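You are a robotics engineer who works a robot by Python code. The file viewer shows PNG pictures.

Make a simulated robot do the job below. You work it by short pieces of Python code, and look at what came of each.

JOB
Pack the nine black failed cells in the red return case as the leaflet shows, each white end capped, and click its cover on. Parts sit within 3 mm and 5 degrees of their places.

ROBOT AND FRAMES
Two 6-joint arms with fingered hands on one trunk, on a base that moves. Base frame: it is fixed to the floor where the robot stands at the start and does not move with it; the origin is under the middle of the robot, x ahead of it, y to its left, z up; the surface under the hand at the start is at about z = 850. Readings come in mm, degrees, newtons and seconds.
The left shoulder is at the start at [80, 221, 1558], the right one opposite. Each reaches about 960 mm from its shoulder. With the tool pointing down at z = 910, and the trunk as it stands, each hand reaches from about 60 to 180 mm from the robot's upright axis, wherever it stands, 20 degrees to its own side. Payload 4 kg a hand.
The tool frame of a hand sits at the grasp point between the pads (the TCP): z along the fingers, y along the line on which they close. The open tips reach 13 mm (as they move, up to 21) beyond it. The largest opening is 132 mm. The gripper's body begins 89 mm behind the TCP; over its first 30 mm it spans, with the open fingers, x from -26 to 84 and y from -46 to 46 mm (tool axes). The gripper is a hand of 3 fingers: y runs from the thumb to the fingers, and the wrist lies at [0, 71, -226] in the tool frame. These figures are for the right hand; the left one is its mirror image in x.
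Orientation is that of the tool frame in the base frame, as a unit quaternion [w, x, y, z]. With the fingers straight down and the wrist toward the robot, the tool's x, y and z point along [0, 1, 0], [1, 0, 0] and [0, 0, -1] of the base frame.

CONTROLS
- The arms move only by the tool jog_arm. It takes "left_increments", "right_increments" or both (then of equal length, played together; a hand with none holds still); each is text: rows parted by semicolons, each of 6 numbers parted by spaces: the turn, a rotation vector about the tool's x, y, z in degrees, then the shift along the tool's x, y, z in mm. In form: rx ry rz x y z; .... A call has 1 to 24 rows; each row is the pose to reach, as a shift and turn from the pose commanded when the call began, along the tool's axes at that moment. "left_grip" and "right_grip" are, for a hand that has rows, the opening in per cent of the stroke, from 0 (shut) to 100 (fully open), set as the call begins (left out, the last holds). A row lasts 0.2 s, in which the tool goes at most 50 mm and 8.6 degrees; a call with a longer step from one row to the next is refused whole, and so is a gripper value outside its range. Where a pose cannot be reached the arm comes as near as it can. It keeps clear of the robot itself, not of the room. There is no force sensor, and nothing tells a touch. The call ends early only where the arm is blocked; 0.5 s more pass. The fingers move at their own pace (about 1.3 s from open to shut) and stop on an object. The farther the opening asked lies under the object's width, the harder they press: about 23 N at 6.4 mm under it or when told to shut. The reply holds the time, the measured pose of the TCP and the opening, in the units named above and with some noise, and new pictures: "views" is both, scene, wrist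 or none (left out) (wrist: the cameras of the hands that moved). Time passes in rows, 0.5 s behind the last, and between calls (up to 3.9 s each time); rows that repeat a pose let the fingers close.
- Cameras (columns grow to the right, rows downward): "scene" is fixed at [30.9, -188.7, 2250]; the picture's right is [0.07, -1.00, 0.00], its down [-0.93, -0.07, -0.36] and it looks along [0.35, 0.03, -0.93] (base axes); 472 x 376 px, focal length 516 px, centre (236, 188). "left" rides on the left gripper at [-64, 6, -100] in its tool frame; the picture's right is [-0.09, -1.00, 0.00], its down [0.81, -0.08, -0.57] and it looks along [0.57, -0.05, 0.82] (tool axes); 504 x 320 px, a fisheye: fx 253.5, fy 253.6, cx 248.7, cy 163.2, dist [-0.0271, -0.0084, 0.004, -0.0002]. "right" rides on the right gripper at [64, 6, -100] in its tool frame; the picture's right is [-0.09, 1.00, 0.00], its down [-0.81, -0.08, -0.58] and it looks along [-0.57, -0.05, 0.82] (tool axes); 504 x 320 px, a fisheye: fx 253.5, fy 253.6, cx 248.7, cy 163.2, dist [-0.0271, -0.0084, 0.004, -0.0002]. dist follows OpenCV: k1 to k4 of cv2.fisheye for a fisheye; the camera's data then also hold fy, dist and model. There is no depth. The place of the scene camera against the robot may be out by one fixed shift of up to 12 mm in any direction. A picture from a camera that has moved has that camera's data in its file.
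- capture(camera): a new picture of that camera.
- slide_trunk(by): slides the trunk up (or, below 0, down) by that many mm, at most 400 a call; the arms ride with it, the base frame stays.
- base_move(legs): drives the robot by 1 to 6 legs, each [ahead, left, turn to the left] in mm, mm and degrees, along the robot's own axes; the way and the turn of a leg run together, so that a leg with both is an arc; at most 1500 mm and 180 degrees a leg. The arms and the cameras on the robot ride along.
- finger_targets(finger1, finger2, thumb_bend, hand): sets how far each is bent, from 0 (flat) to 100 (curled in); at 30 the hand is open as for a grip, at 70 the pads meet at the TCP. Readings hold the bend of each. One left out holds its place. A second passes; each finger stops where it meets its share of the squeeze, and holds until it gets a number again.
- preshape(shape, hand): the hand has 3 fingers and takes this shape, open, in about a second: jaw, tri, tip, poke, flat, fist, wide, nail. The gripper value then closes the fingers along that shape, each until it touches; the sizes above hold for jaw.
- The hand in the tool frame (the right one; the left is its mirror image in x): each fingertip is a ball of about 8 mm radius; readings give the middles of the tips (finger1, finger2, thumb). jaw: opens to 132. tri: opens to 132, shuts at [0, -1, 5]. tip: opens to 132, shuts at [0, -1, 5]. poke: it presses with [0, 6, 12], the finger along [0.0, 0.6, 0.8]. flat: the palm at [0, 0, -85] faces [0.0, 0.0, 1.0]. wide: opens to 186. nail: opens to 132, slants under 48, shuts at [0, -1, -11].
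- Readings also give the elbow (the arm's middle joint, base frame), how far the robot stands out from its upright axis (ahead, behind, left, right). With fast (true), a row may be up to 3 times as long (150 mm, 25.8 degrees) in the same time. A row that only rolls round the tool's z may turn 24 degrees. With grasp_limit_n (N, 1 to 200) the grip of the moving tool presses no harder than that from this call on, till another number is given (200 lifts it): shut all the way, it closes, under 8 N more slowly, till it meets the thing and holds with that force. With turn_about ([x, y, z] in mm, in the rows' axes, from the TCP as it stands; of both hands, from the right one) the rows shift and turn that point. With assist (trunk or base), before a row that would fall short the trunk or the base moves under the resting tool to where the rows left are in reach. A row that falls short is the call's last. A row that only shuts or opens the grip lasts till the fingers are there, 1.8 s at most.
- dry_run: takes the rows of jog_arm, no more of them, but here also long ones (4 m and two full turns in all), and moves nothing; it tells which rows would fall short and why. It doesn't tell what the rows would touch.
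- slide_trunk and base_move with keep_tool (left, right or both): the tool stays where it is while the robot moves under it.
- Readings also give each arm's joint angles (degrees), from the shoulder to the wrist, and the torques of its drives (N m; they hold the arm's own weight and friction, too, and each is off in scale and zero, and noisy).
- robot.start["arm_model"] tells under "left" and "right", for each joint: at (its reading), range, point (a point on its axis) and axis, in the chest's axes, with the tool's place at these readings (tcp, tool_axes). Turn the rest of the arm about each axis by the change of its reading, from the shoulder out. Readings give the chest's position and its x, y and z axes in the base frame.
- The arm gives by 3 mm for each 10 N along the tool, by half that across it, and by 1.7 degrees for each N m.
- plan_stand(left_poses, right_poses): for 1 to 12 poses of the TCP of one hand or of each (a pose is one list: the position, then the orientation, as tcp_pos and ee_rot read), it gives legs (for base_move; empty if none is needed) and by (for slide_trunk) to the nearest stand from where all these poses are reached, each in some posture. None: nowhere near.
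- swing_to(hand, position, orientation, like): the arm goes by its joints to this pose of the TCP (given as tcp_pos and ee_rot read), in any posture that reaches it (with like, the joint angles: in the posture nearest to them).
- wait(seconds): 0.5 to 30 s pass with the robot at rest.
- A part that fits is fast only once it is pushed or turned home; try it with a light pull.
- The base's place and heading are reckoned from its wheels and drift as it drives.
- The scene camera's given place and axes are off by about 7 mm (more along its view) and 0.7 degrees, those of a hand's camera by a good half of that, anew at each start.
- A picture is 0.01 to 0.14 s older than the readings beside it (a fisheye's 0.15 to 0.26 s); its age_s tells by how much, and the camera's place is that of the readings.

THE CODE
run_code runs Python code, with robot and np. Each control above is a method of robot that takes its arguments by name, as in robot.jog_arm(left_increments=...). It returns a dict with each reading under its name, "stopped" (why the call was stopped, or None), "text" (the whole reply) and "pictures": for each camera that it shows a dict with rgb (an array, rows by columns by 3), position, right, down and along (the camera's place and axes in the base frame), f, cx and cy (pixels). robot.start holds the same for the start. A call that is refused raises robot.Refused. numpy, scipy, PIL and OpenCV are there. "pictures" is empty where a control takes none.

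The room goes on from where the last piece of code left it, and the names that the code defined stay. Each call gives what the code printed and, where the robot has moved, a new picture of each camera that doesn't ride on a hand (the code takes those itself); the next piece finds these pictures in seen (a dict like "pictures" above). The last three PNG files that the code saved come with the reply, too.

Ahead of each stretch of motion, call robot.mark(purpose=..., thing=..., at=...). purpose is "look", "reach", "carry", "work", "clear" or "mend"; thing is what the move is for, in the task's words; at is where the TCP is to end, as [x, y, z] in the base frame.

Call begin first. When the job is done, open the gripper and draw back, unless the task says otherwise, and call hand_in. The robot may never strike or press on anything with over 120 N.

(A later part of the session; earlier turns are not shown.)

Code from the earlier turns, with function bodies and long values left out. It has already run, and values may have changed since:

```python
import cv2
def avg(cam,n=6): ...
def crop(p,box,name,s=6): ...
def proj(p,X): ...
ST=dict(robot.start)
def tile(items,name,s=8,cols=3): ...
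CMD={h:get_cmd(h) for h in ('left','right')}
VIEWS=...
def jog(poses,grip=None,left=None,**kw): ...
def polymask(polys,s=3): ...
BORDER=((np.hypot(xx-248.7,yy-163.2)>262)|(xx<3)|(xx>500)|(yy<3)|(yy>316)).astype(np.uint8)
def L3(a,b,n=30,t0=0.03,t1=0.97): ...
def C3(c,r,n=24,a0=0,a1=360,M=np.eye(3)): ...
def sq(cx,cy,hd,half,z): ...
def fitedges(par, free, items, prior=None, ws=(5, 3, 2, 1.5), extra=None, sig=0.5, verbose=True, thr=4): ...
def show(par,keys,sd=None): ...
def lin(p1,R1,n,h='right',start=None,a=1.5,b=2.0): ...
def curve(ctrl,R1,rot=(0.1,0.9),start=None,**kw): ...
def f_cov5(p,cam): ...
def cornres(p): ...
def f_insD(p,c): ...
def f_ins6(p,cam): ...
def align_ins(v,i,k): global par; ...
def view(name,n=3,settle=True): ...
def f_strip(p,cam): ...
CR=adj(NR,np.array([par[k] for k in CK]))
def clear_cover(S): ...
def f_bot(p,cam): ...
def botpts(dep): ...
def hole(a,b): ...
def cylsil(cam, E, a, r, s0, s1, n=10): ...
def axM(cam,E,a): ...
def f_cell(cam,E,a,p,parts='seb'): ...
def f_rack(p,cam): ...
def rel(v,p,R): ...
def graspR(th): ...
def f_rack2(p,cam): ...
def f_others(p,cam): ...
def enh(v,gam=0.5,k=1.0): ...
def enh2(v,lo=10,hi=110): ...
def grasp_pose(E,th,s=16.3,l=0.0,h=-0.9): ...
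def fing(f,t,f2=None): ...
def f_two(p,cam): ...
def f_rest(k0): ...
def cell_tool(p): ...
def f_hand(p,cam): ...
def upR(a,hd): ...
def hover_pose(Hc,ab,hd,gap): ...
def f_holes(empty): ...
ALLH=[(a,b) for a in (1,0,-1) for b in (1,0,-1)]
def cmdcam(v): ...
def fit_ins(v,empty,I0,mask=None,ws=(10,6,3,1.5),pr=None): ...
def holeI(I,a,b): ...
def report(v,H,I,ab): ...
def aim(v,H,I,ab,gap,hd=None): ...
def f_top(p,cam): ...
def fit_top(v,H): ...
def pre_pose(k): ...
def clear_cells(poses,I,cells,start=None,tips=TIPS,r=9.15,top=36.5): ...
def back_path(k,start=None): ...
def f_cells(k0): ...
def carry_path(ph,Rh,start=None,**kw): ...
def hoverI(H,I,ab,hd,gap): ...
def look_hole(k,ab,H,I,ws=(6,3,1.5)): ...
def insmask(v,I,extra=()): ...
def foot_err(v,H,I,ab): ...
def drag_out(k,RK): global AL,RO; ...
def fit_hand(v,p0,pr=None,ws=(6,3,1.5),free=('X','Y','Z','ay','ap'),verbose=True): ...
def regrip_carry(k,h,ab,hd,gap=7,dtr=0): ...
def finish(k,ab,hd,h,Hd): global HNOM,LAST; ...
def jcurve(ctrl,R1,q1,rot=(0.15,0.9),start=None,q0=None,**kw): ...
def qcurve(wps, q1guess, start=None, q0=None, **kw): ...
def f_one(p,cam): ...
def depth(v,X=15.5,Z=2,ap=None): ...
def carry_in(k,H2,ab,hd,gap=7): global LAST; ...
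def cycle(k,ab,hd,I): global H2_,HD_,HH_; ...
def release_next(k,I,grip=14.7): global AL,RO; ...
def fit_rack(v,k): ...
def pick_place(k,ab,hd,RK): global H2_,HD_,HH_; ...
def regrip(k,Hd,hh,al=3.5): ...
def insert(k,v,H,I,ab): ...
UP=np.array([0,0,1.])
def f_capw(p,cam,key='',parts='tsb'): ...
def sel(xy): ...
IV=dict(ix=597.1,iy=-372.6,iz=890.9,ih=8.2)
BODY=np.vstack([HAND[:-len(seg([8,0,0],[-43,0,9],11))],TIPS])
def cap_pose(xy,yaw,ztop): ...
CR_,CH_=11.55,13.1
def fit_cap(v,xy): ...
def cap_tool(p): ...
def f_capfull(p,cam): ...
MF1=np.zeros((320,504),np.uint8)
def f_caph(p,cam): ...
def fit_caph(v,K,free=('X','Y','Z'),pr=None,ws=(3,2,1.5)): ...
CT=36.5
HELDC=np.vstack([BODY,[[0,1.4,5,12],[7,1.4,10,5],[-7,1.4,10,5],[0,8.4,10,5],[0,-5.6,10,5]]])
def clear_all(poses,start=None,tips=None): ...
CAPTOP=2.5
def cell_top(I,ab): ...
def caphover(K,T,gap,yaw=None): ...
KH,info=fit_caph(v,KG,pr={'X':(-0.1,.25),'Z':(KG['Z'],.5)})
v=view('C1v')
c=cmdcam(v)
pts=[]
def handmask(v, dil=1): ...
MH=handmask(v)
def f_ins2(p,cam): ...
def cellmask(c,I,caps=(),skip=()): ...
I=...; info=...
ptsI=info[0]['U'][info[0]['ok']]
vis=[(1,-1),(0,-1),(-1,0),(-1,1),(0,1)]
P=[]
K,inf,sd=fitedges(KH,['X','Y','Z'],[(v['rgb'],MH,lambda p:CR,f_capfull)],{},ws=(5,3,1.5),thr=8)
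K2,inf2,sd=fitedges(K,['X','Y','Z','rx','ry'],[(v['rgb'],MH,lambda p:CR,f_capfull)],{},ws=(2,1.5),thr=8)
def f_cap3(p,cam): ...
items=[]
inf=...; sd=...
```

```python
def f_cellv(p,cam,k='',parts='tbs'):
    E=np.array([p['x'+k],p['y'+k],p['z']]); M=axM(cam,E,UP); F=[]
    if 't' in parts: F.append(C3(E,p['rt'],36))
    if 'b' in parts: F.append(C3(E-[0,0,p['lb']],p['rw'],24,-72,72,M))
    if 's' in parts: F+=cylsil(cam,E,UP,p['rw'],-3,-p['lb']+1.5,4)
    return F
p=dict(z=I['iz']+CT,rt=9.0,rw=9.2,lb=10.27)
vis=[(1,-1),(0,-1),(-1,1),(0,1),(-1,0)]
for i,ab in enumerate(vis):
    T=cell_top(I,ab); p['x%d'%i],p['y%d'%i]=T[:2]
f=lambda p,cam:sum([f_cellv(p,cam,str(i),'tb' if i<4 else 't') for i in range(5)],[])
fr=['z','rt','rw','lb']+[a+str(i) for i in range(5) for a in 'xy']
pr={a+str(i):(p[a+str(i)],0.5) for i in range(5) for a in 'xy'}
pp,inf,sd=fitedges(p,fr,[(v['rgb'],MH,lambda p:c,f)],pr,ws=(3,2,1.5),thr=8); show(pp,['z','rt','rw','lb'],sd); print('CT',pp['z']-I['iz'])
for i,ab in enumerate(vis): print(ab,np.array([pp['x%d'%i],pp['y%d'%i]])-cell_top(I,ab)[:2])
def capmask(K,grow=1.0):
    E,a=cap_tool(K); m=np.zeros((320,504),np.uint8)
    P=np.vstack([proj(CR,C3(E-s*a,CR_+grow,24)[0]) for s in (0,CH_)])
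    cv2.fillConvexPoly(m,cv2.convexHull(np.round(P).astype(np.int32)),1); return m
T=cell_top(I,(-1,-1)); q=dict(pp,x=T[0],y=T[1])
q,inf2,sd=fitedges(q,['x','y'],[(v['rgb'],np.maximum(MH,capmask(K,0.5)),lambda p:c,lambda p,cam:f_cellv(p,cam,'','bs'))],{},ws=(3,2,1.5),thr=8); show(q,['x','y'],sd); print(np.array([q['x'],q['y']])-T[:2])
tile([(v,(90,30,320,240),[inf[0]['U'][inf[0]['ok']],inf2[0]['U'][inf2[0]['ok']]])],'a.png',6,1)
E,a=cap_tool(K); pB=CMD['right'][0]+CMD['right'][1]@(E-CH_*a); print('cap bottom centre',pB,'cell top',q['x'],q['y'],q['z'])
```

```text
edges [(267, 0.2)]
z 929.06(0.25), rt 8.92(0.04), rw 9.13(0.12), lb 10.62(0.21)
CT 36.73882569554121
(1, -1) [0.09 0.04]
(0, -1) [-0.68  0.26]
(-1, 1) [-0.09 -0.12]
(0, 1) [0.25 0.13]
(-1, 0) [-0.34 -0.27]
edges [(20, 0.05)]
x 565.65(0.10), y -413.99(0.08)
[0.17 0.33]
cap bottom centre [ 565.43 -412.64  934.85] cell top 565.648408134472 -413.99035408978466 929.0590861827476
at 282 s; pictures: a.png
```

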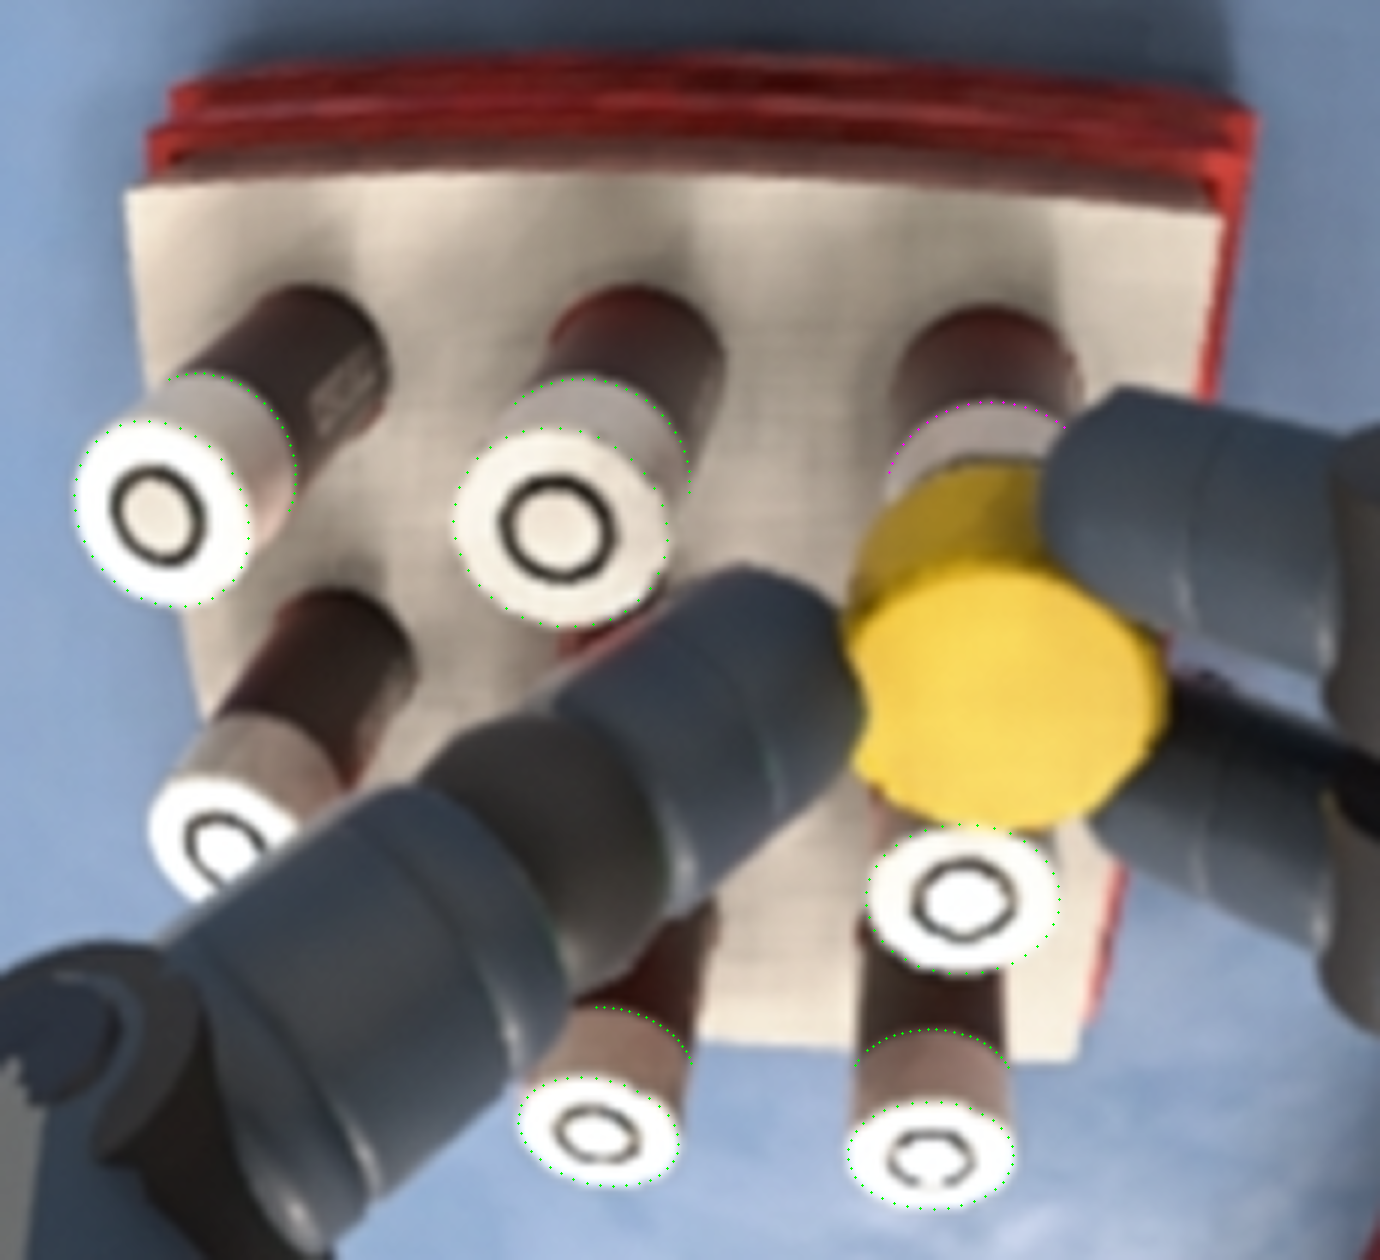

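```python
CT=36.7
KH=dict(K,X=-0.7,Y=1.95,Z=-0.6)
Tq=np.array([q['x'],q['y'],q['z']])
p1,Rh=caphover(KH,Tq,3.0); p2,_=caphover(KH,Tq,-5.5)
for g in (-4,-5,-6,-7,-8):
    pz,_=caphover(KH,Tq,g)
    print(g,clear_cells([(pz+[0,0,.1],Rh),(pz,Rh)],I,[h for h in ALLH if h!=(-1,-1)],start=(pz+[0,0,.2],Rh),tips=HELDC[-35:-5],top=CT))
poses=[(p1,Rh)]+lin(p2,Rh,5,start=(p1,Rh),a=1,b=1.5)
print([np.round(p_[0],2) for p_ in poses])
robot.mark(purpose='carry',thing='yellow cap 1',at=[float(x) for x in p2])
jog(poses)
v2=view('C1on')
print(v2['tips'])
c2=cmdcam(v2)
I2,info,sd=fitedges(I,['ix','iy','iz','ih'],[(v2['rgb'],np.maximum(MH,cellmask(c2,I)),lambda p:c2,f_ins2)],{},ws=(5,3,1.5),thr=12); show(I2,['ix','iy','iz','ih'],sd)
K2,inf,sd=fitedges(KH,['X','Y','Z'],[(v2['rgb'],MH,lambda p:CR,f_capfull)],{},ws=(4,3,1.5),thr=8); show(K2,['X','Y','Z'],sd)
tile([(v2,(90,10,320,240),[inf[0]['U']])],'a.png',6,1)
```

```text
-4 [ 0.06 -0.  ]
-5 [-0.6  -0.66]
-6 [-1.18 -1.23]
-7 [-1.66 -1.7 ]
-8 [-2.01 -2.03]
[array([ 567.72, -414.05,  944.56]), array([ 567.72, -414.05,  943.45]), array([ 567.72, -414.05,  941.23]), array([ 567.72, -414.05,  939.02]), array([ 567.72, -414.05,  936.8 ]), array([ 567.72, -414.05,  936.06])]
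t 283.8 tcp [ 568.9 -412.9  934.8] meas-cmd [ 1.18  1.15 -1.26] [-0.03  0.16  0.39] w 15.5 q [ 27.1  15.1  93.2  27.7 -79.1 136.5] chest 1443.5
[[ 12.2  12.9   4.9]
 [-12.2  14.9   5.3]
 [ -0.3 -16.1   3.1]]
edges [(61, 0.1)]
ix 595.95(0.08), iy -373.76(0.08), iz 892.05(0.18), ih 8.07(0.08)
edges [(29, 0.26)]
X -0.37(0.26), Y 1.66(0.10), Z -1.55(0.41)
at 284 s; pictures: scene, a.png
```

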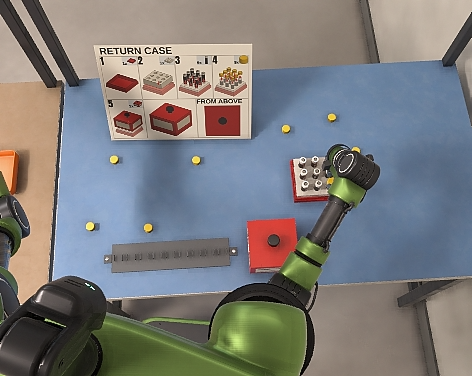

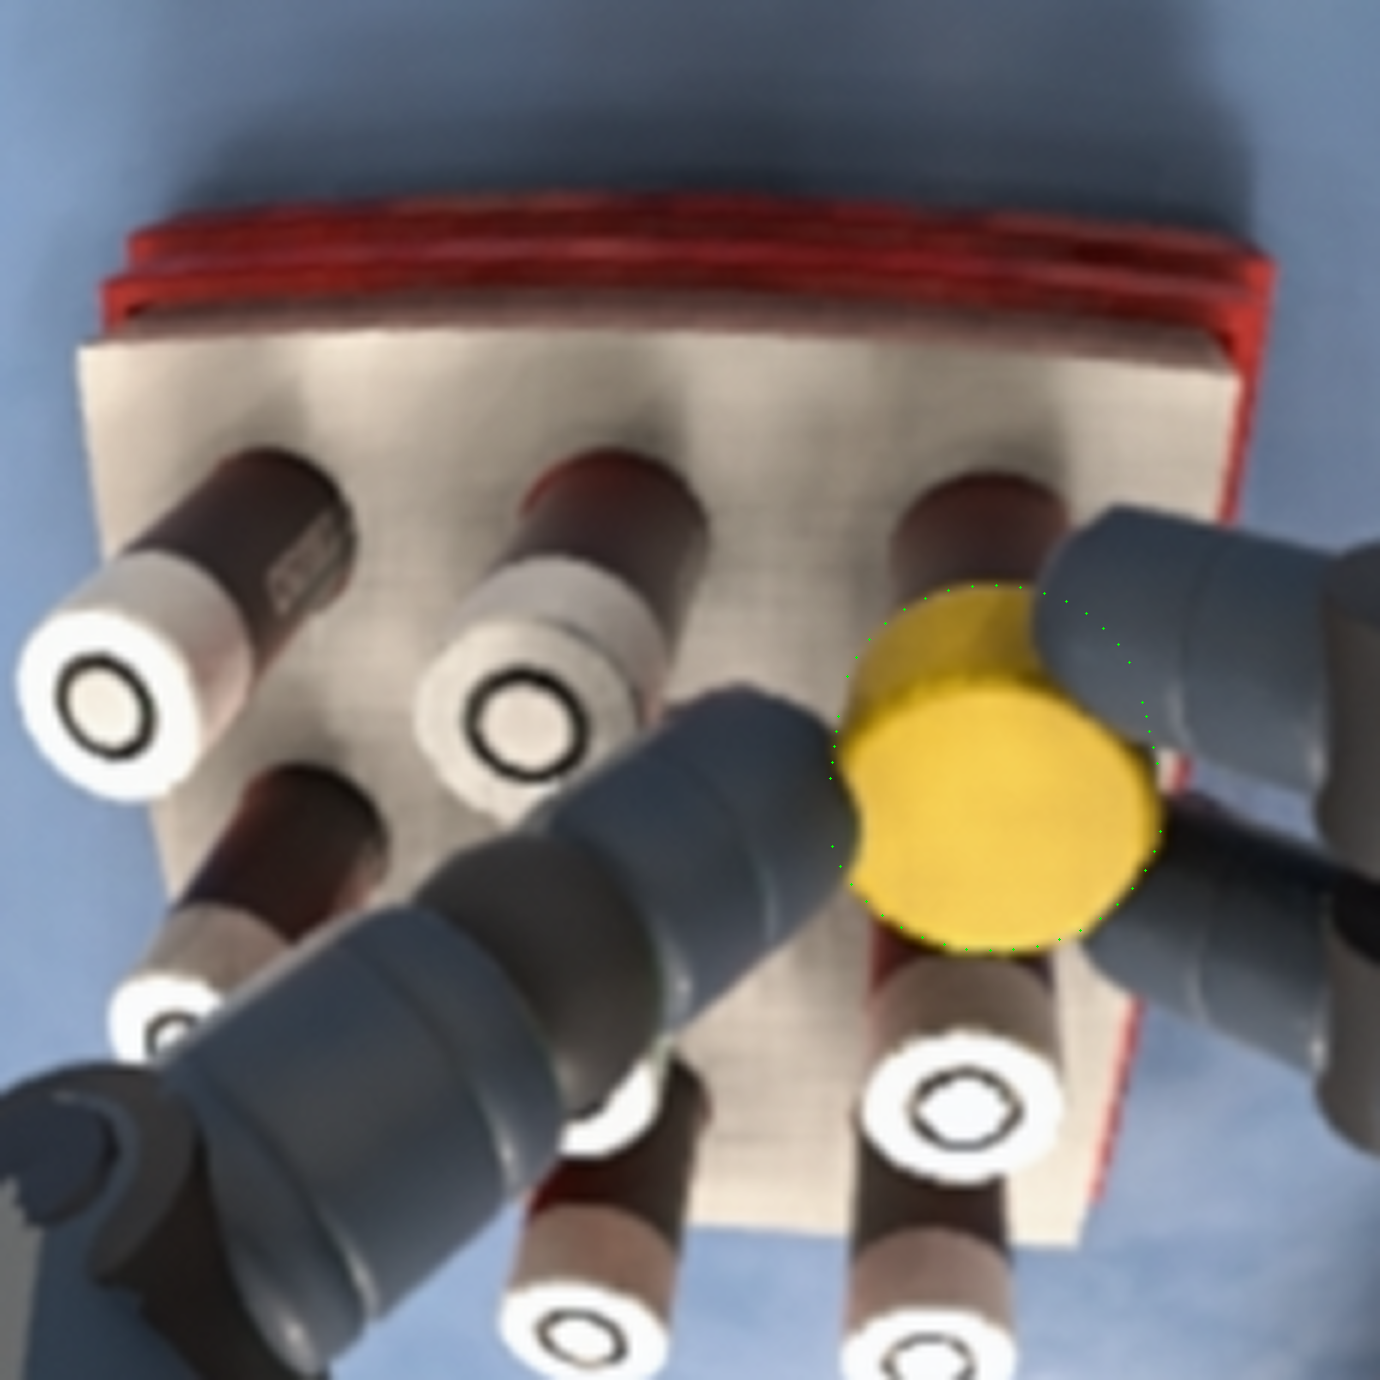

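```python
p0,Rh=CMD['right']
pu=p0+[0,0,17]
robot.mark(purpose='work',thing='yellow cap 1',at=[float(x) for x in pu])
jog([(p0,Rh)]+lin(pu,Rh,4,a=1.5,b=1.5),grip=15)
v3=view('C1rel'); print(v3['tips'])
c3=cmdcam(v3)
I3,info,sd=fitedges(I2,['ix','iy','iz','ih'],[(v3['rgb'],np.maximum(MH,cellmask(c3,I2)),lambda p:c3,f_ins2)],{},ws=(5,3,1.5),thr=12); show(I3,['ix','iy','iz','ih'],sd)
T=cell_top(I3,(-1,-1))
pts=[proj(c3,np.vstack([f[0] for f in f_capw(dict(cx=T[0],cy=T[1],cz=T[2]+h,cr=CR_,ch=CH_),c3)])) for h in (2,8)]
tile([(v3,(90,10,320,240),pts)],'a.png',6,1)
```

```text
t 286.0 tcp [ 568.7 -414.1  951.1] meas-cmd [ 0.98 -0.05 -1.96] [-0.12  0.23  0.39] w 21.1 q [ 27.1  15.7  95.2  27.5 -81.4 137.7] chest 1443.4
[[ 12.6  16.2   4.8]
 [-12.1  16.9   5.1]
 [ -0.1 -18.4   2.8]]
edges [(61, 0.09)]
ix 595.95(0.09), iy -373.79(0.08), iz 892.32(0.20), ih 8.05(0.08)
at 287 s; pictures: scene, a.png
```

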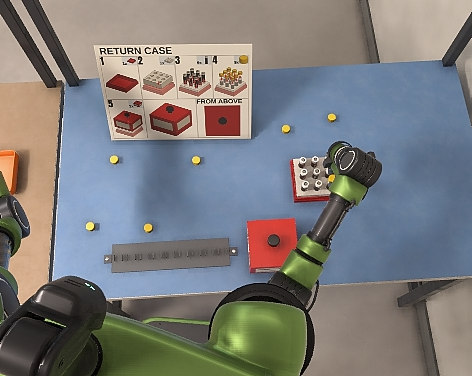

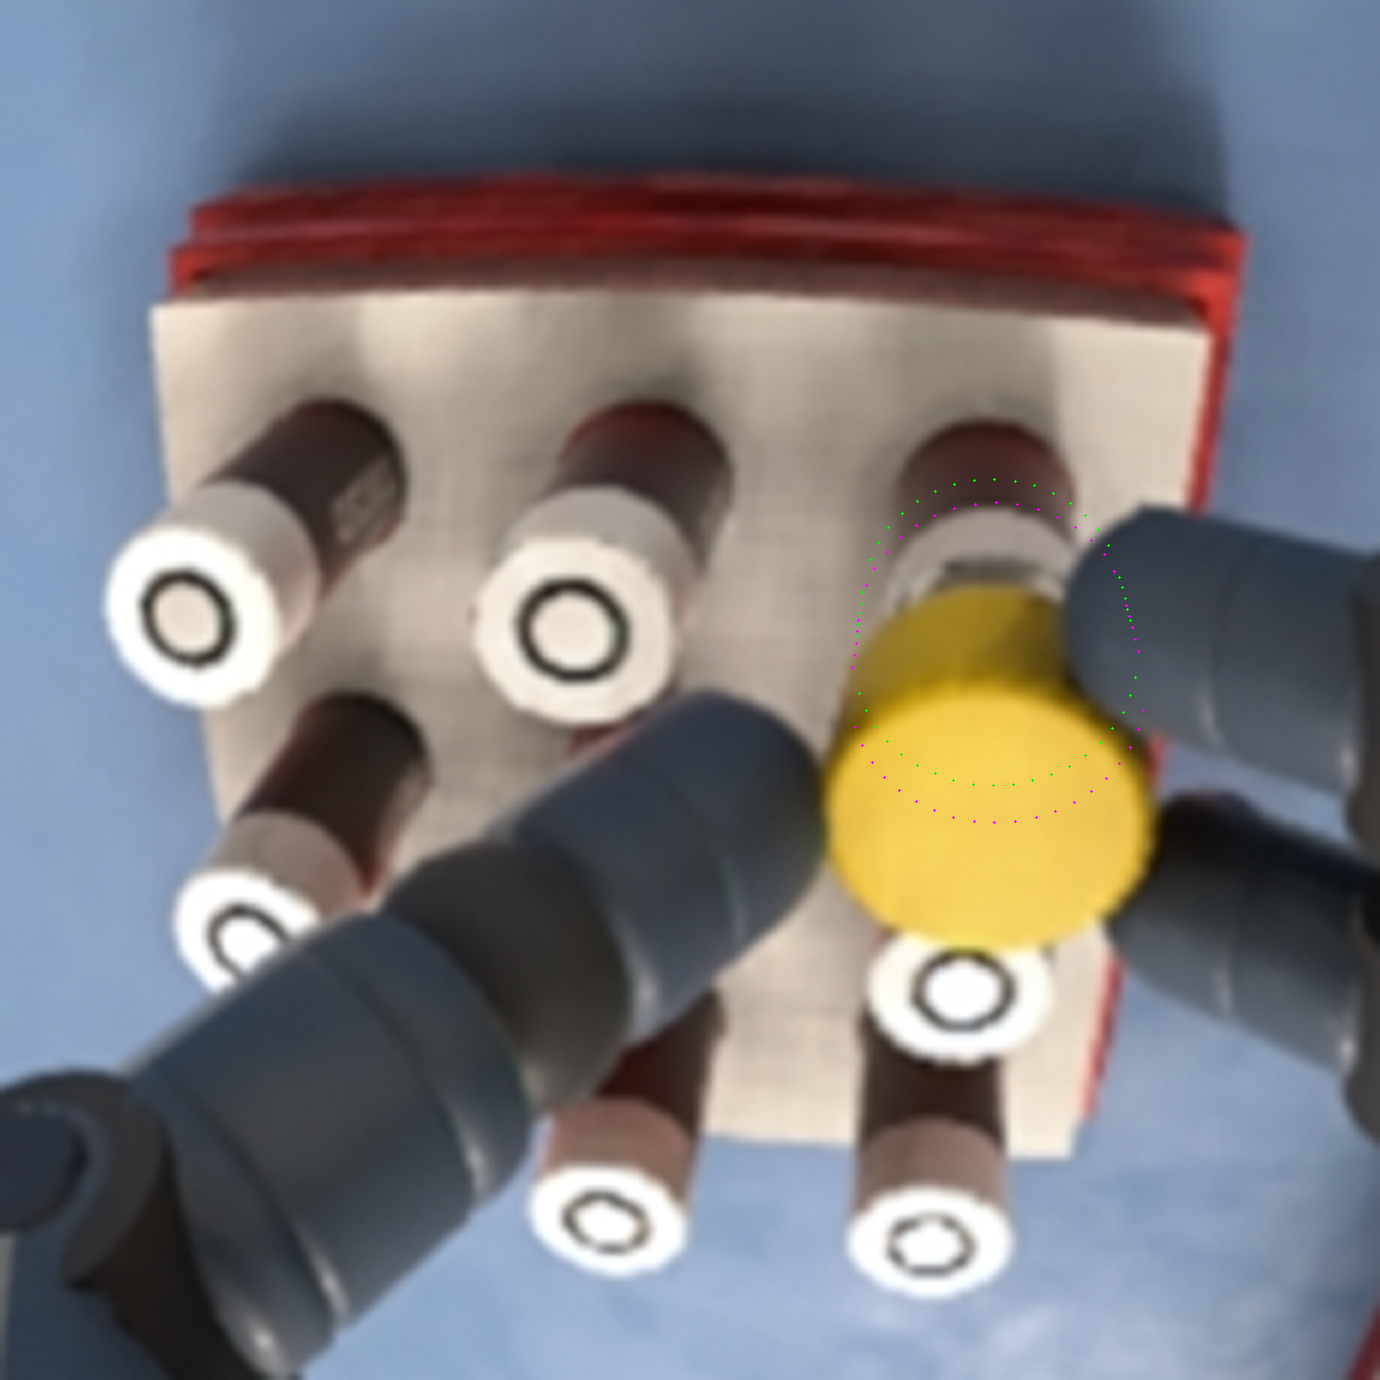

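```python
K3,inf,sd=fitedges(KH,['X','Y','Z'],[(v3['rgb'],MH,lambda p:CR,f_capfull)],{},ws=(4,3,1.5),thr=8); show(K3,['X','Y','Z'],sd)
K4,inf4,sd=fitedges(K3,['X','Y','Z','rx','ry'],[(v3['rgb'],MF1,lambda p:CR,f_capfull)],{},ws=(2,1.5),thr=8); show(K4,['X','Y','Z','rx','ry'],sd)
def fit_target(v,I,ab,K,mask):
    c=cmdcam(v); T=cell_top(I,ab); q=dict(rt=8.92,rw=9.13,lb=10.62,x=T[0],y=T[1],z=T[2])
    q,inf,sd=fitedges(q,['x','y'],[(v['rgb'],np.maximum(mask,capmask(K,0.5)),lambda p:c,lambda p,cam:f_cellv(p,cam,'','bs'))],{'x':(T[0],.6),'y':(T[1],.6)},ws=(3,2,1.5),thr=8); show(q,['x','y','z'],sd); print('cell offset from hole',np.array([q['x'],q['y']])-T[:2])
    return np.array([q['x'],q['y'],q['z']]),inf
Tq,inft=fit_target(v3,I3,(-1,-1),K3,MH)
for i in range(4):
    r=robot.capture(camera='right'); print(r.get('right_grip_width'),r.get('right_fingertips'),r.get('right_bend'))
for w in VIEWS:
    print(w['name'],w['w'],round((w['tips'][0,1]+w['tips'][1,1])/2-w['tips'][2,1]-w['w'],1),end=' | ')
tile([(v3,(200,70,310,190),[inf[0]['U'],inf4[0]['U'],inft[0]['U'][inft[0]['ok']]])],'a.png',9,1)
```

```text
edges [(29, 0.21)]
X -0.32(0.24), Y 1.49(0.09), Z -1.73(0.38)
edges [(24, 0.14)]
X 0.84(0.60), Y 1.31(0.18), Z -2.55(0.50), rx -1.52(1.53), ry -4.67(2.84)
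edges [(23, 0.13)]
x 565.57(0.11), y -414.12(0.09), z 929.02
cell offset from hole [0.15 0.25]
None None None
None None None
None None None
None None None
Traceback (most recent call last):
  File "code105", line 11, in <module>
    print(w['name'],w['w'],round((w['tips'][0,1]+w['tips'][1,1])/2-w['tips'][2,1]-w['w'],1),end=' | ')
                    ~^^^^^
KeyError: 'w'
at 287 s; pictures: none, as the robot has not moved
```

```python
for w in VIEWS:
    if 'w' in w: print(w['name'],w['w'],round((w['tips'][0,1]+w['tips'][1,1])/2-w['tips'][2,1]-w['w'],1),end=' | ')
print()
r=robot.capture(camera='right'); print([k for k in r]); print(ST['right_bend'])
tile([(v3,(200,70,310,190),[inf[0]['U'],inf4[0]['U'],inft[0]['U'][inft[0]['ok']]])],'a.png',9,1)
```

```text
A 132.0 17.4 | B 132.0 17.4 | C 132.0 17.4 | D 110.6 14.3 | E 110.0 15.7 | F 110.0 15.7 | F2 110.0 15.7 | F3 110.0 15.7 | G 110.0 15.7 | H 110.2 15.5 | P1 23.9 18.1 | G1 23.9 18.1 | H1 10.3 10.6 | G1b 24.5 16.1 | H1b 15.5 16.6 | L1 0.1 9.1 | P1c 21.7 15.0 | G1c 21.4 14.2 | H1c 14.3 14.1 | L1c 0.2 8.2 | P1d 39.3 13.3 | P1e 30.3 13.3 | P1f 21.7 13.2 | G1g 12.3 17.4 | D1g 12.0 16.6 | G1h 19.9 19.1 | H1h 14.2 17.5 | L1h 14.1 16.0 | L1i 14.7 15.9 | V1 14.2 16.1 | V1b 14.2 16.1 | V1c 14.2 16.1 | V1d 14.2 16.1 | V1e 21.1 17.2 | P2 21.7 16.7 | D2 12.1 17.9 | V2 14.4 16.8 | V2c 14.4 16.8 | V2d 14.4 16.8 | P3 20.2 16.6 | D3 11.7 18.5 | V3 13.1 17.9 | V3 13.1 17.9 | V3c 13.1 17.9 | V3d 13.1 17.9 | P4 18.2 18.7 | D4 12.7 15.7 | V4 13.6 16.8 | V4 13.6 16.8 | V4c 15.4 15.3 | V4d 15.8 14.8 | P5 20.2 15.9 | D5 13.3 16.0 | V5 0.3 8.2 | F5 24.5 16.8 | F5b 24.5 16.8 | F5c 15.8 14.6 | F5d 15.8 14.6 | F5e 15.8 14.0 | V5 15.8 14.0 | V5c 14.5 15.6 | V5d 14.5 15.6 | V5e 19.0 18.6 | P6 19.0 18.6 | P6b 19.0 18.6 | D6 11.2 18.0 | G6 21.7 17.4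 | H6 17.1 13.1 | L6 17.1 13.1 | V6 15.9 13.8 | V6 15.9 13.8 | V6c 15.9 13.8 | V6d 15.9 13.8 | P7 22.2 15.2 | D7 13.5 16.6 | G7 21.7 16.5 | H7 15.1 15.3 | L7 15.0 15.4 | V7 15.1 15.3 | V7c 15.1 15.3 | V7d 14.1 16.9 | P8 18.2 19.0 | D8 11.3 19.7 | G8 19.5 19.5 | H8 13.4 17.4 | L8 13.4 17.4 | V8 13.0 18.0 | V8c 12.8 17.8 | V8d 12.8 18.0 | P9 19.7 17.3 | D9 12.3 16.4 | G9 20.4 18.3 | H9 15.4 13.7 | L9 15.5 13.6 | V9 15.5 16.0 | V9c 15.5 16.0 | V9d 15.5 16.0 | C1 27.1 17.7 | C1g 27.1 17.7 | C1h 16.1 15.2 | C1v 15.5 13.8 | C1on 15.8 14.2 | C1rel 21.0 13.9 | 
['stopped', 'text', 'taken', 'pictures']
[66.0, 65.0, 63.0]
at 287 s; pictures: a.png
```

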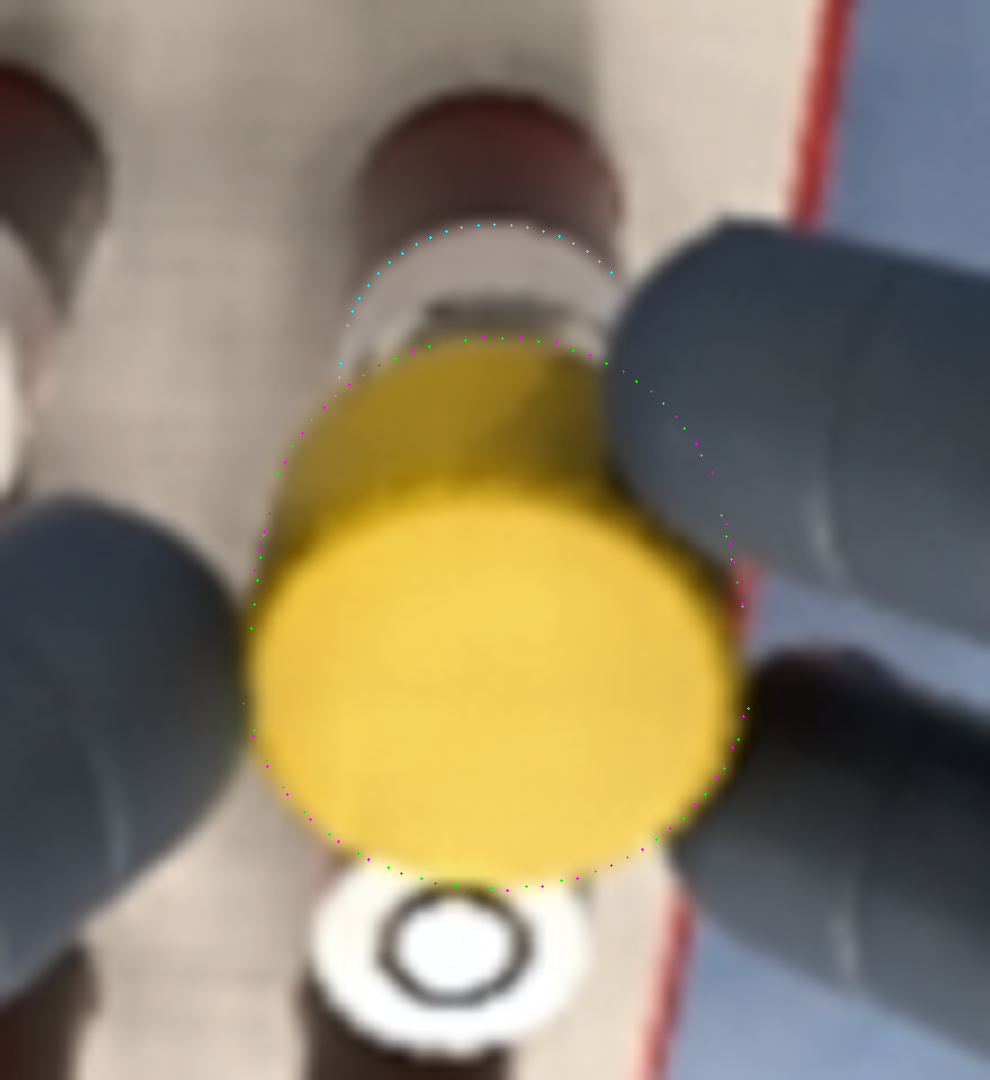

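```python
KH=dict(K3,X=-0.5,Y=1.5,Z=-1.4)
p2,Rh=caphover(KH,Tq,-3.8)
print(p2-CMD['right'][0])
robot.mark(purpose='mend',thing='yellow cap 1',at=[float(x) for x in p2])
jog(lin(p2,Rh,5,a=1,b=2))
jog([CMD['right']],grip=18)
v4=view('C1rel2'); print(v4['tips'])
c4=cmdcam(v4)
I4,info,sd=fitedges(I3,['ix','iy','iz','ih'],[(v4['rgb'],np.maximum(MH,cellmask(c4,I3)),lambda p:c4,f_ins2)],{},ws=(5,3,1.5),thr=12); show(I4,['ix','iy','iz','ih'],sd)
T=cell_top(I4,(-1,-1))
pts=[proj(c4,np.vstack([f[0] for f in f_capw(dict(cx=T[0],cy=T[1],cz=T[2]+h,cr=CR_,ch=CH_),c4)])) for h in (2,9)]
tile([(v4,(90,10,320,240),pts)],'a.png',6,1)
```

```text
[ -0.57  -0.08 -16.14]
t 288.0 tcp [ 569.6 -414.1  936.8] meas-cmd [ 2.45  0.03 -0.12] [-0.12  0.23  0.39] w 18.2 q [ 27.2  15.1  93.4  27.8 -79.4 136.5] chest 1443.5
t 289.0 tcp [ 569.7 -413.8  936.6] meas-cmd [ 2.55  0.33 -0.32] [-0.12  0.23  0.39] w 24.4 q [ 27.2  15.1  93.4  27.7 -79.3 136.6] chest 1443.5
[[ 11.9  19.4   5.2]
 [-11.8  20.6   5.2]
 [ -0.3 -19.6   3.6]]
edges [(63, 0.1)]
ix 596.04(0.08), iy -373.76(0.08), iz 891.70(0.17), ih 8.07(0.08)
at 290 s; pictures: scene, a.png
```

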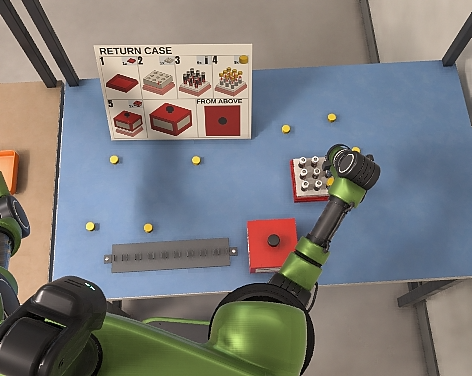

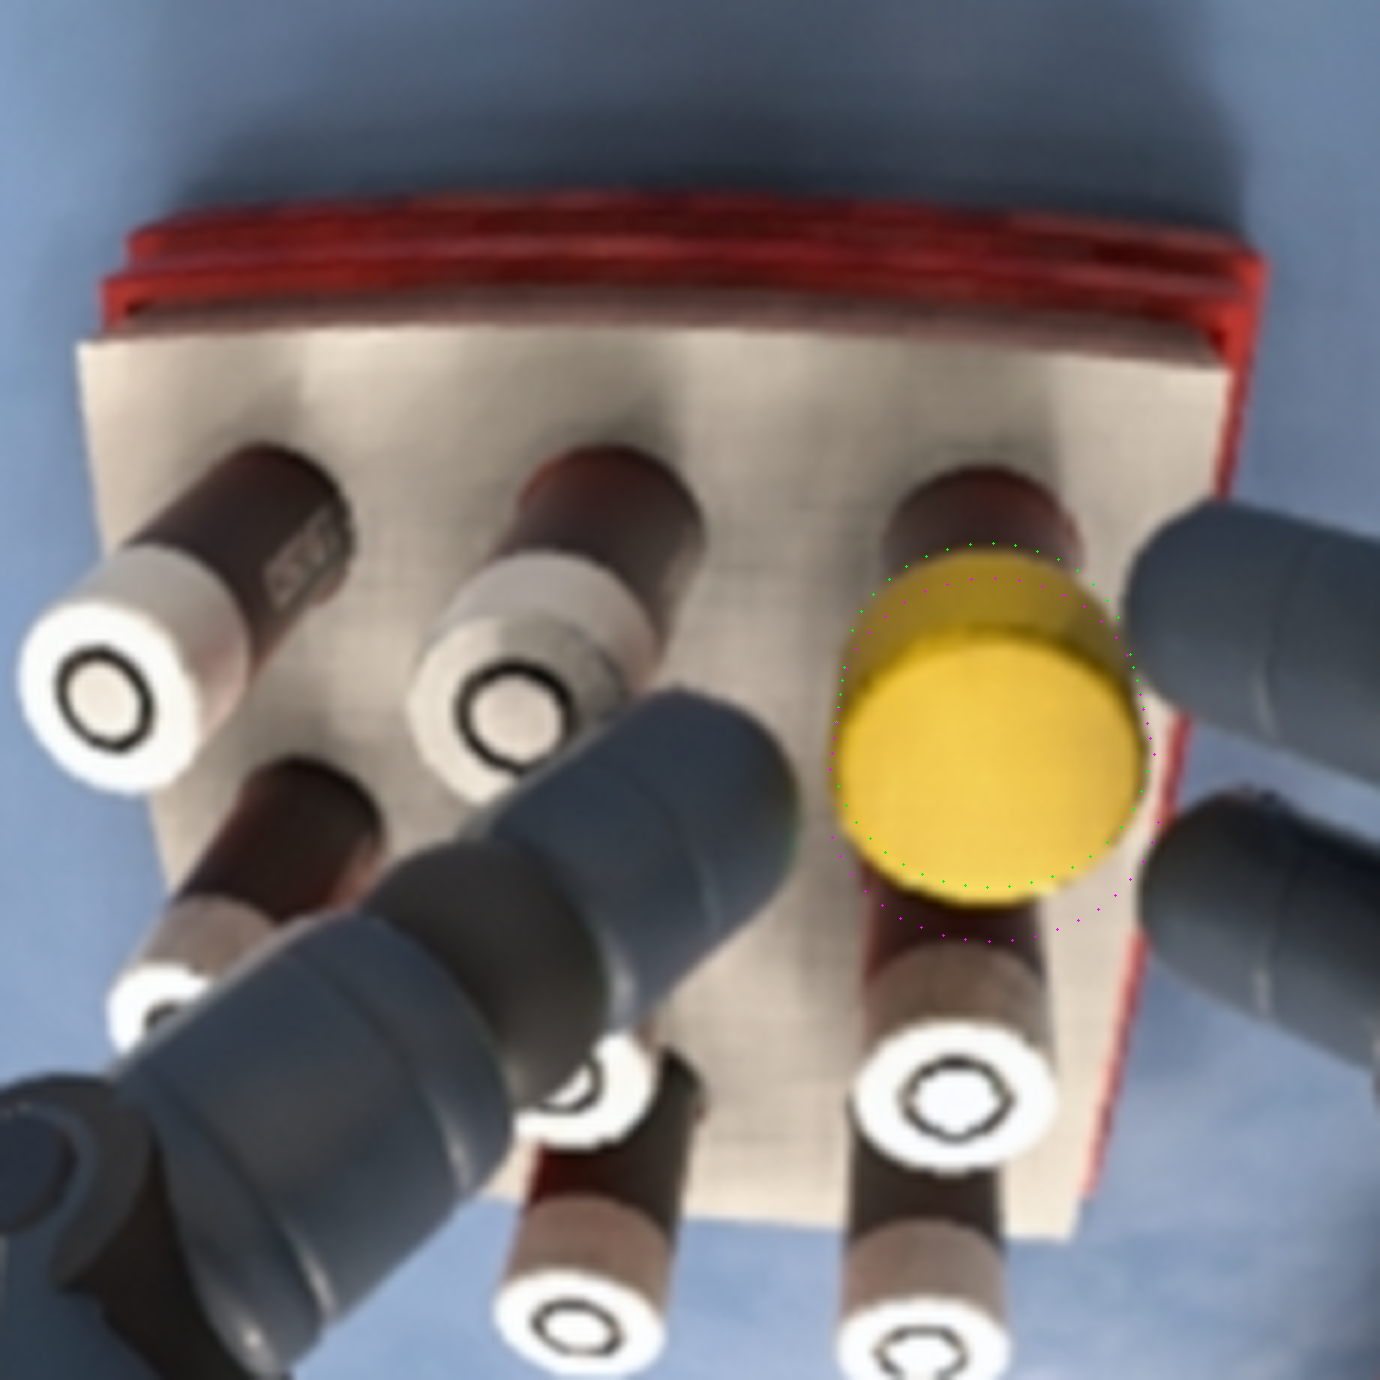

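```python
def fit_capon(v,I,ab,mask,h0=2.5,free=('cx','cy','cz'),sxy=0.4):
    c=cmdcam(v); T=cell_top(I,ab); p=dict(cx=T[0],cy=T[1],cz=T[2]+h0,cr=CR_,ch=CH_)
    p,inf,sd=fitedges(p,list(free),[(v['rgb'],mask,lambda p:c,f_capw)],{'cx':(T[0],sxy),'cy':(T[1],sxy)},ws=(3,2,1.5),thr=8,verbose=False)
    print(ab,'cap offset',np.array([p['cx'],p['cy'],p['cz']])-T,'sd',np.array([sd.get(k,0) for k in free]),'n',inf[0]['ok'].sum(),'med %.2f'%np.median(np.abs(inf[0]['r'][inf[0]['ok']])),'r %.2f h %.2f'%(p['cr'],p['ch']))
    return p,inf
pc,inf=fit_capon(v4,I4,(-1,-1),BORDER)
pc2,inf2=fit_capon(v4,I4,(-1,-1),BORDER,free=('cx','cy','cz','cr','ch'))
tile([(v4,(200,70,310,190),[inf[0]['U'],inf2[0]['U']])],'a.png',9,1)
print([w['name'] for w in VIEWS[:14]])
import os; print([f for f in os.listdir('.') if f.endswith('.png')])
s=avg('scene',8); crop(s,(90,40,260,145),'b.png',9)
```

```text
(-1, -1) cap offset [ 0.31 -0.02  4.09] sd [0.07 0.16 0.28] n 45 med 0.15 r 11.55 h 13.10
(-1, -1) cap offset [0.3  0.08 4.07] sd [0.12 0.39 0.71 0.11 0.45] n 45 med 0.15 r 11.51 h 13.61
['start', 'A', 'B', 'C', 'D', 'E', 'F', 'F2', 'F3', 'G', 'H', 'P1', 'G1', 'H1']
['a.png', 'c.png', 'scene.png', 'left.png', 'b.png', 'right.png']
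at 290 s; pictures: a.png, b.png
```

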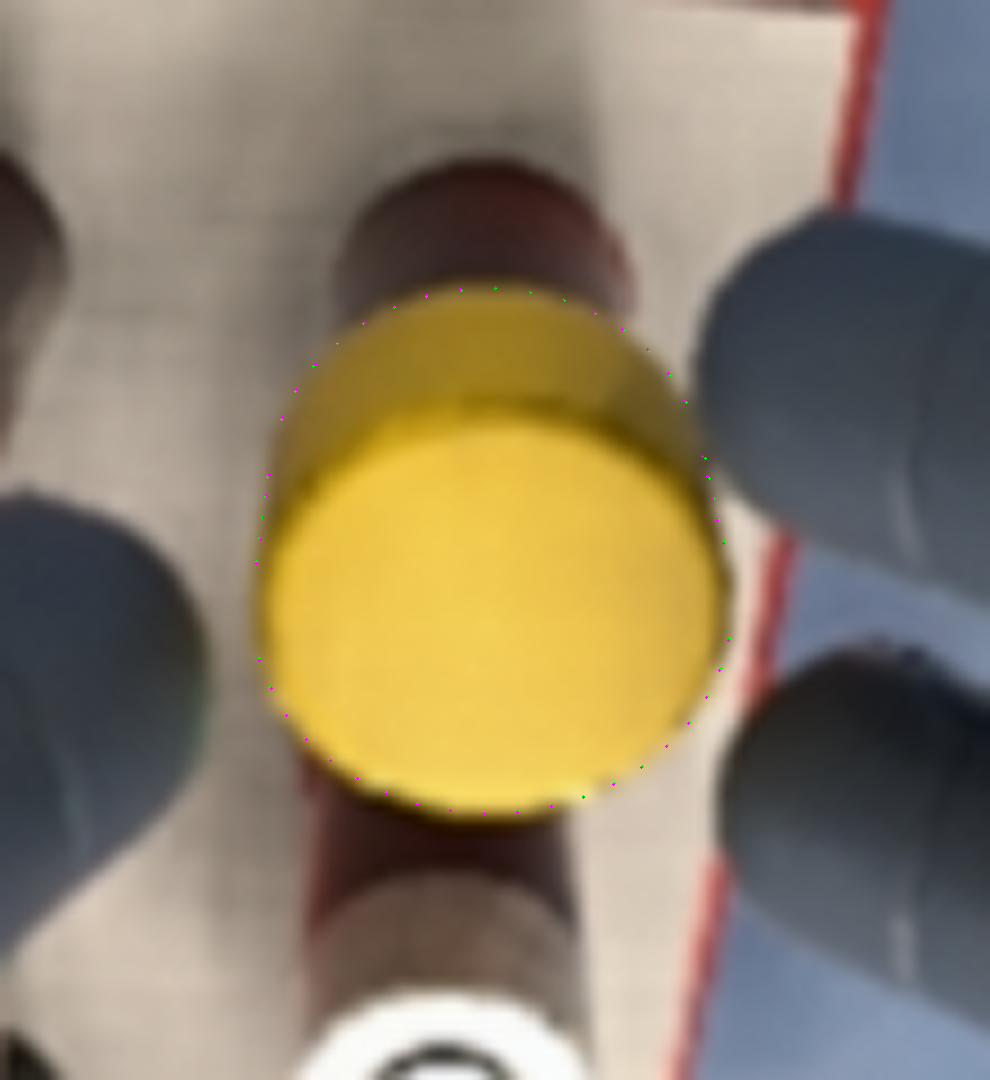

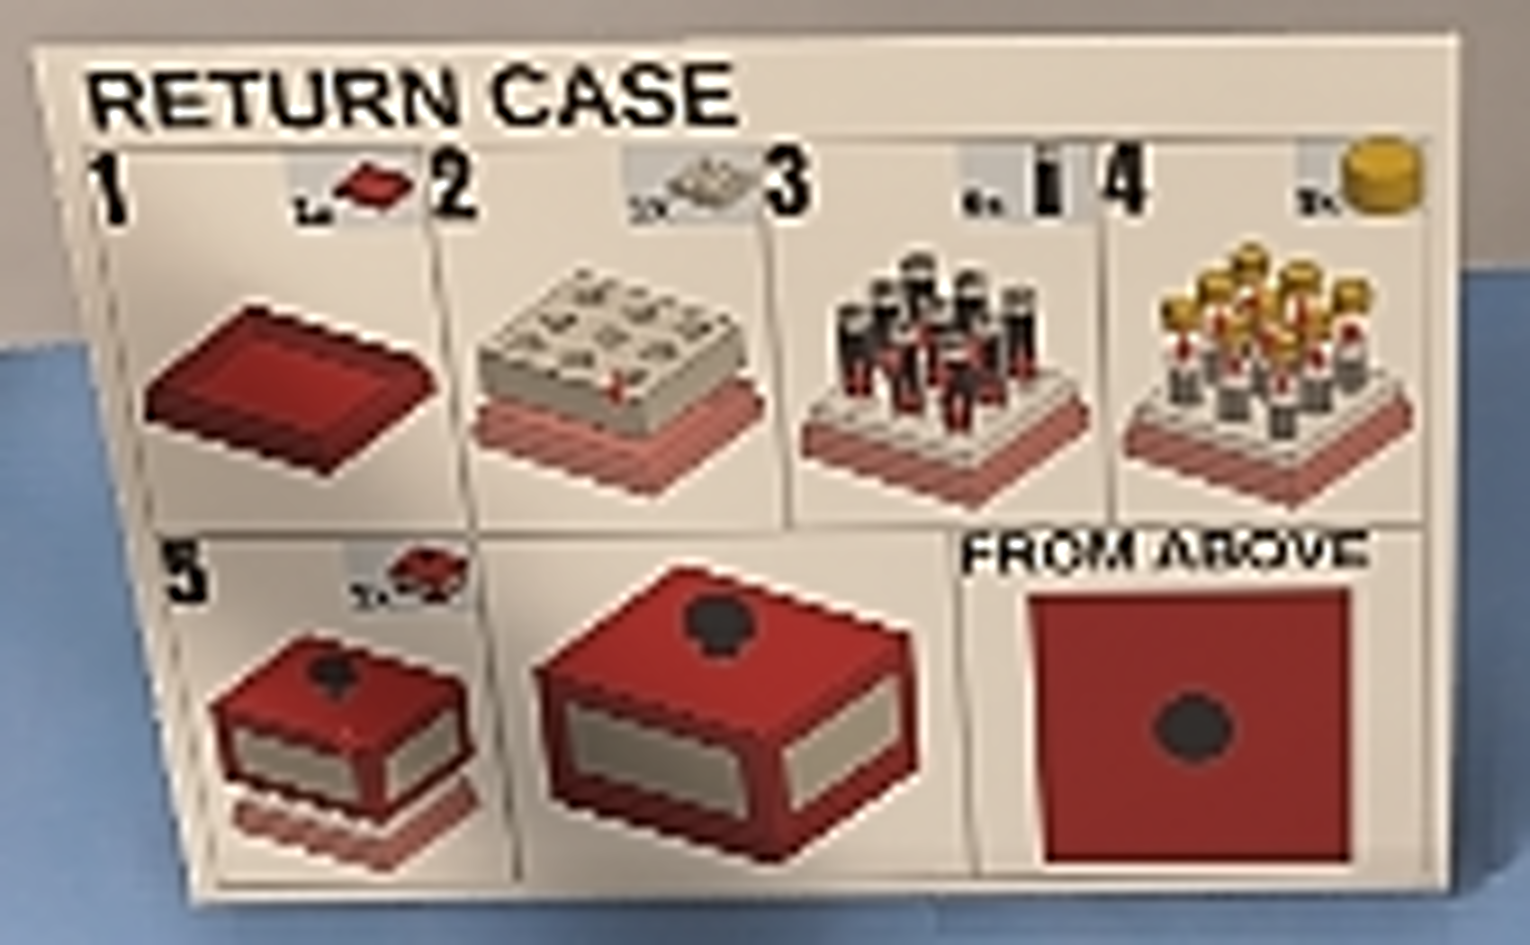

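```python
def press_poses(top,R,over=7.0,gap=3.0):
    # thumb tip (closed hand) over the cap's centre; tips reach ~12 mm beyond the TCP
    pc=np.array(top)-R@np.array([0,-4.0,12.0])
    return pc+[0,0,gap+1],pc-[0,0,over]
top=np.array([pc['cx'],pc['cy'],pc['cz']])
pa,pb=press_poses(top,Rh)
p0=CMD['right'][0]
up=curve([p0+[0,0,9],np.r_[p0[:2],pa[2]],pa],Rh,vmax=6,a=1,b=1.5)
print([np.round(p_[0]-p0,1) for p_ in up],pb)
robot.mark(purpose='work',thing='yellow cap 1',at=[float(x) for x in pb])
jog(up)
tq0=np.array(ST['right_torques']) if 'right_torques' in ST else None
print([k for k in ST if 'right' in k])
jog(lin(pb,Rh,5,a=1.5,b=1.5),grip=0)
v5=view('C1press'); print(v5['tips'])
c5=cmdcam(v5)
I5,info,sd=fitedges(I4,['ix','iy','iz','ih'],[(v5['rgb'],np.maximum(MH,cellmask(c5,I4,caps=[(-1,-1)])),lambda p:c5,f_ins2)],{},ws=(8,5,3,1.5),thr=12); show(I5,['ix','iy','iz','ih'],sd)
T=cell_top(I5,(-1,-1))
pts=[proj(c5,np.vstack([f[0] for f in f_capw(dict(cx=T[0]+.3,cy=T[1],cz=T[2]+h,cr=CR_,ch=CH_),c5)])) for h in (2,4.1)]
tile([(v5,(90,10,320,240),pts+[info[0]['U'][info[0]['ok']]])],'a.png',6,1)
```

```text
[array([-0. , -0. ,  2.6]), array([-0.3, -0.1,  7.9]), array([-3.4, -1. , 11.4]), array([-5.1, -1.5, 11.6])] [ 562.04 -415.61  937.49]
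t 290.7 tcp [ 563.4 -414.4  947.6] meas-cmd [ 1.36  1.21 -0.89] [-0.03  0.16  0.39] w 23.8 q [ 27.6  14.8  95.7  27.8 -81.3 137.2] chest 1443.4
['right_tcp_pos', 'right_ee_rot', 'right_grip_width', 'right_shape', 'right_bend', 'right_fingertips', 'right_joint angles', 'right_joint torques', 'right_elbow', "right joints allow a turn about the tool's z of"]
t 292.6 tcp [ 564.  -416.   940.6] meas-cmd [ 1.96 -0.39  3.11] [-0.16 -0.03  0.23] w 0.0 q [ 27.7  14.7  94.5  27.9 -80.  136.4] chest 1443.3
[[ 11.8   3.5   4.1]
 [-12.1   3.3   4.4]
 [ -0.4  -1.5   2. ]]
edges [(56, 0.16)]
ix 596.17(0.10), iy -373.03(0.09), iz 887.82(0.23), ih 8.00(0.09)
at 293 s; pictures: scene, a.png
```

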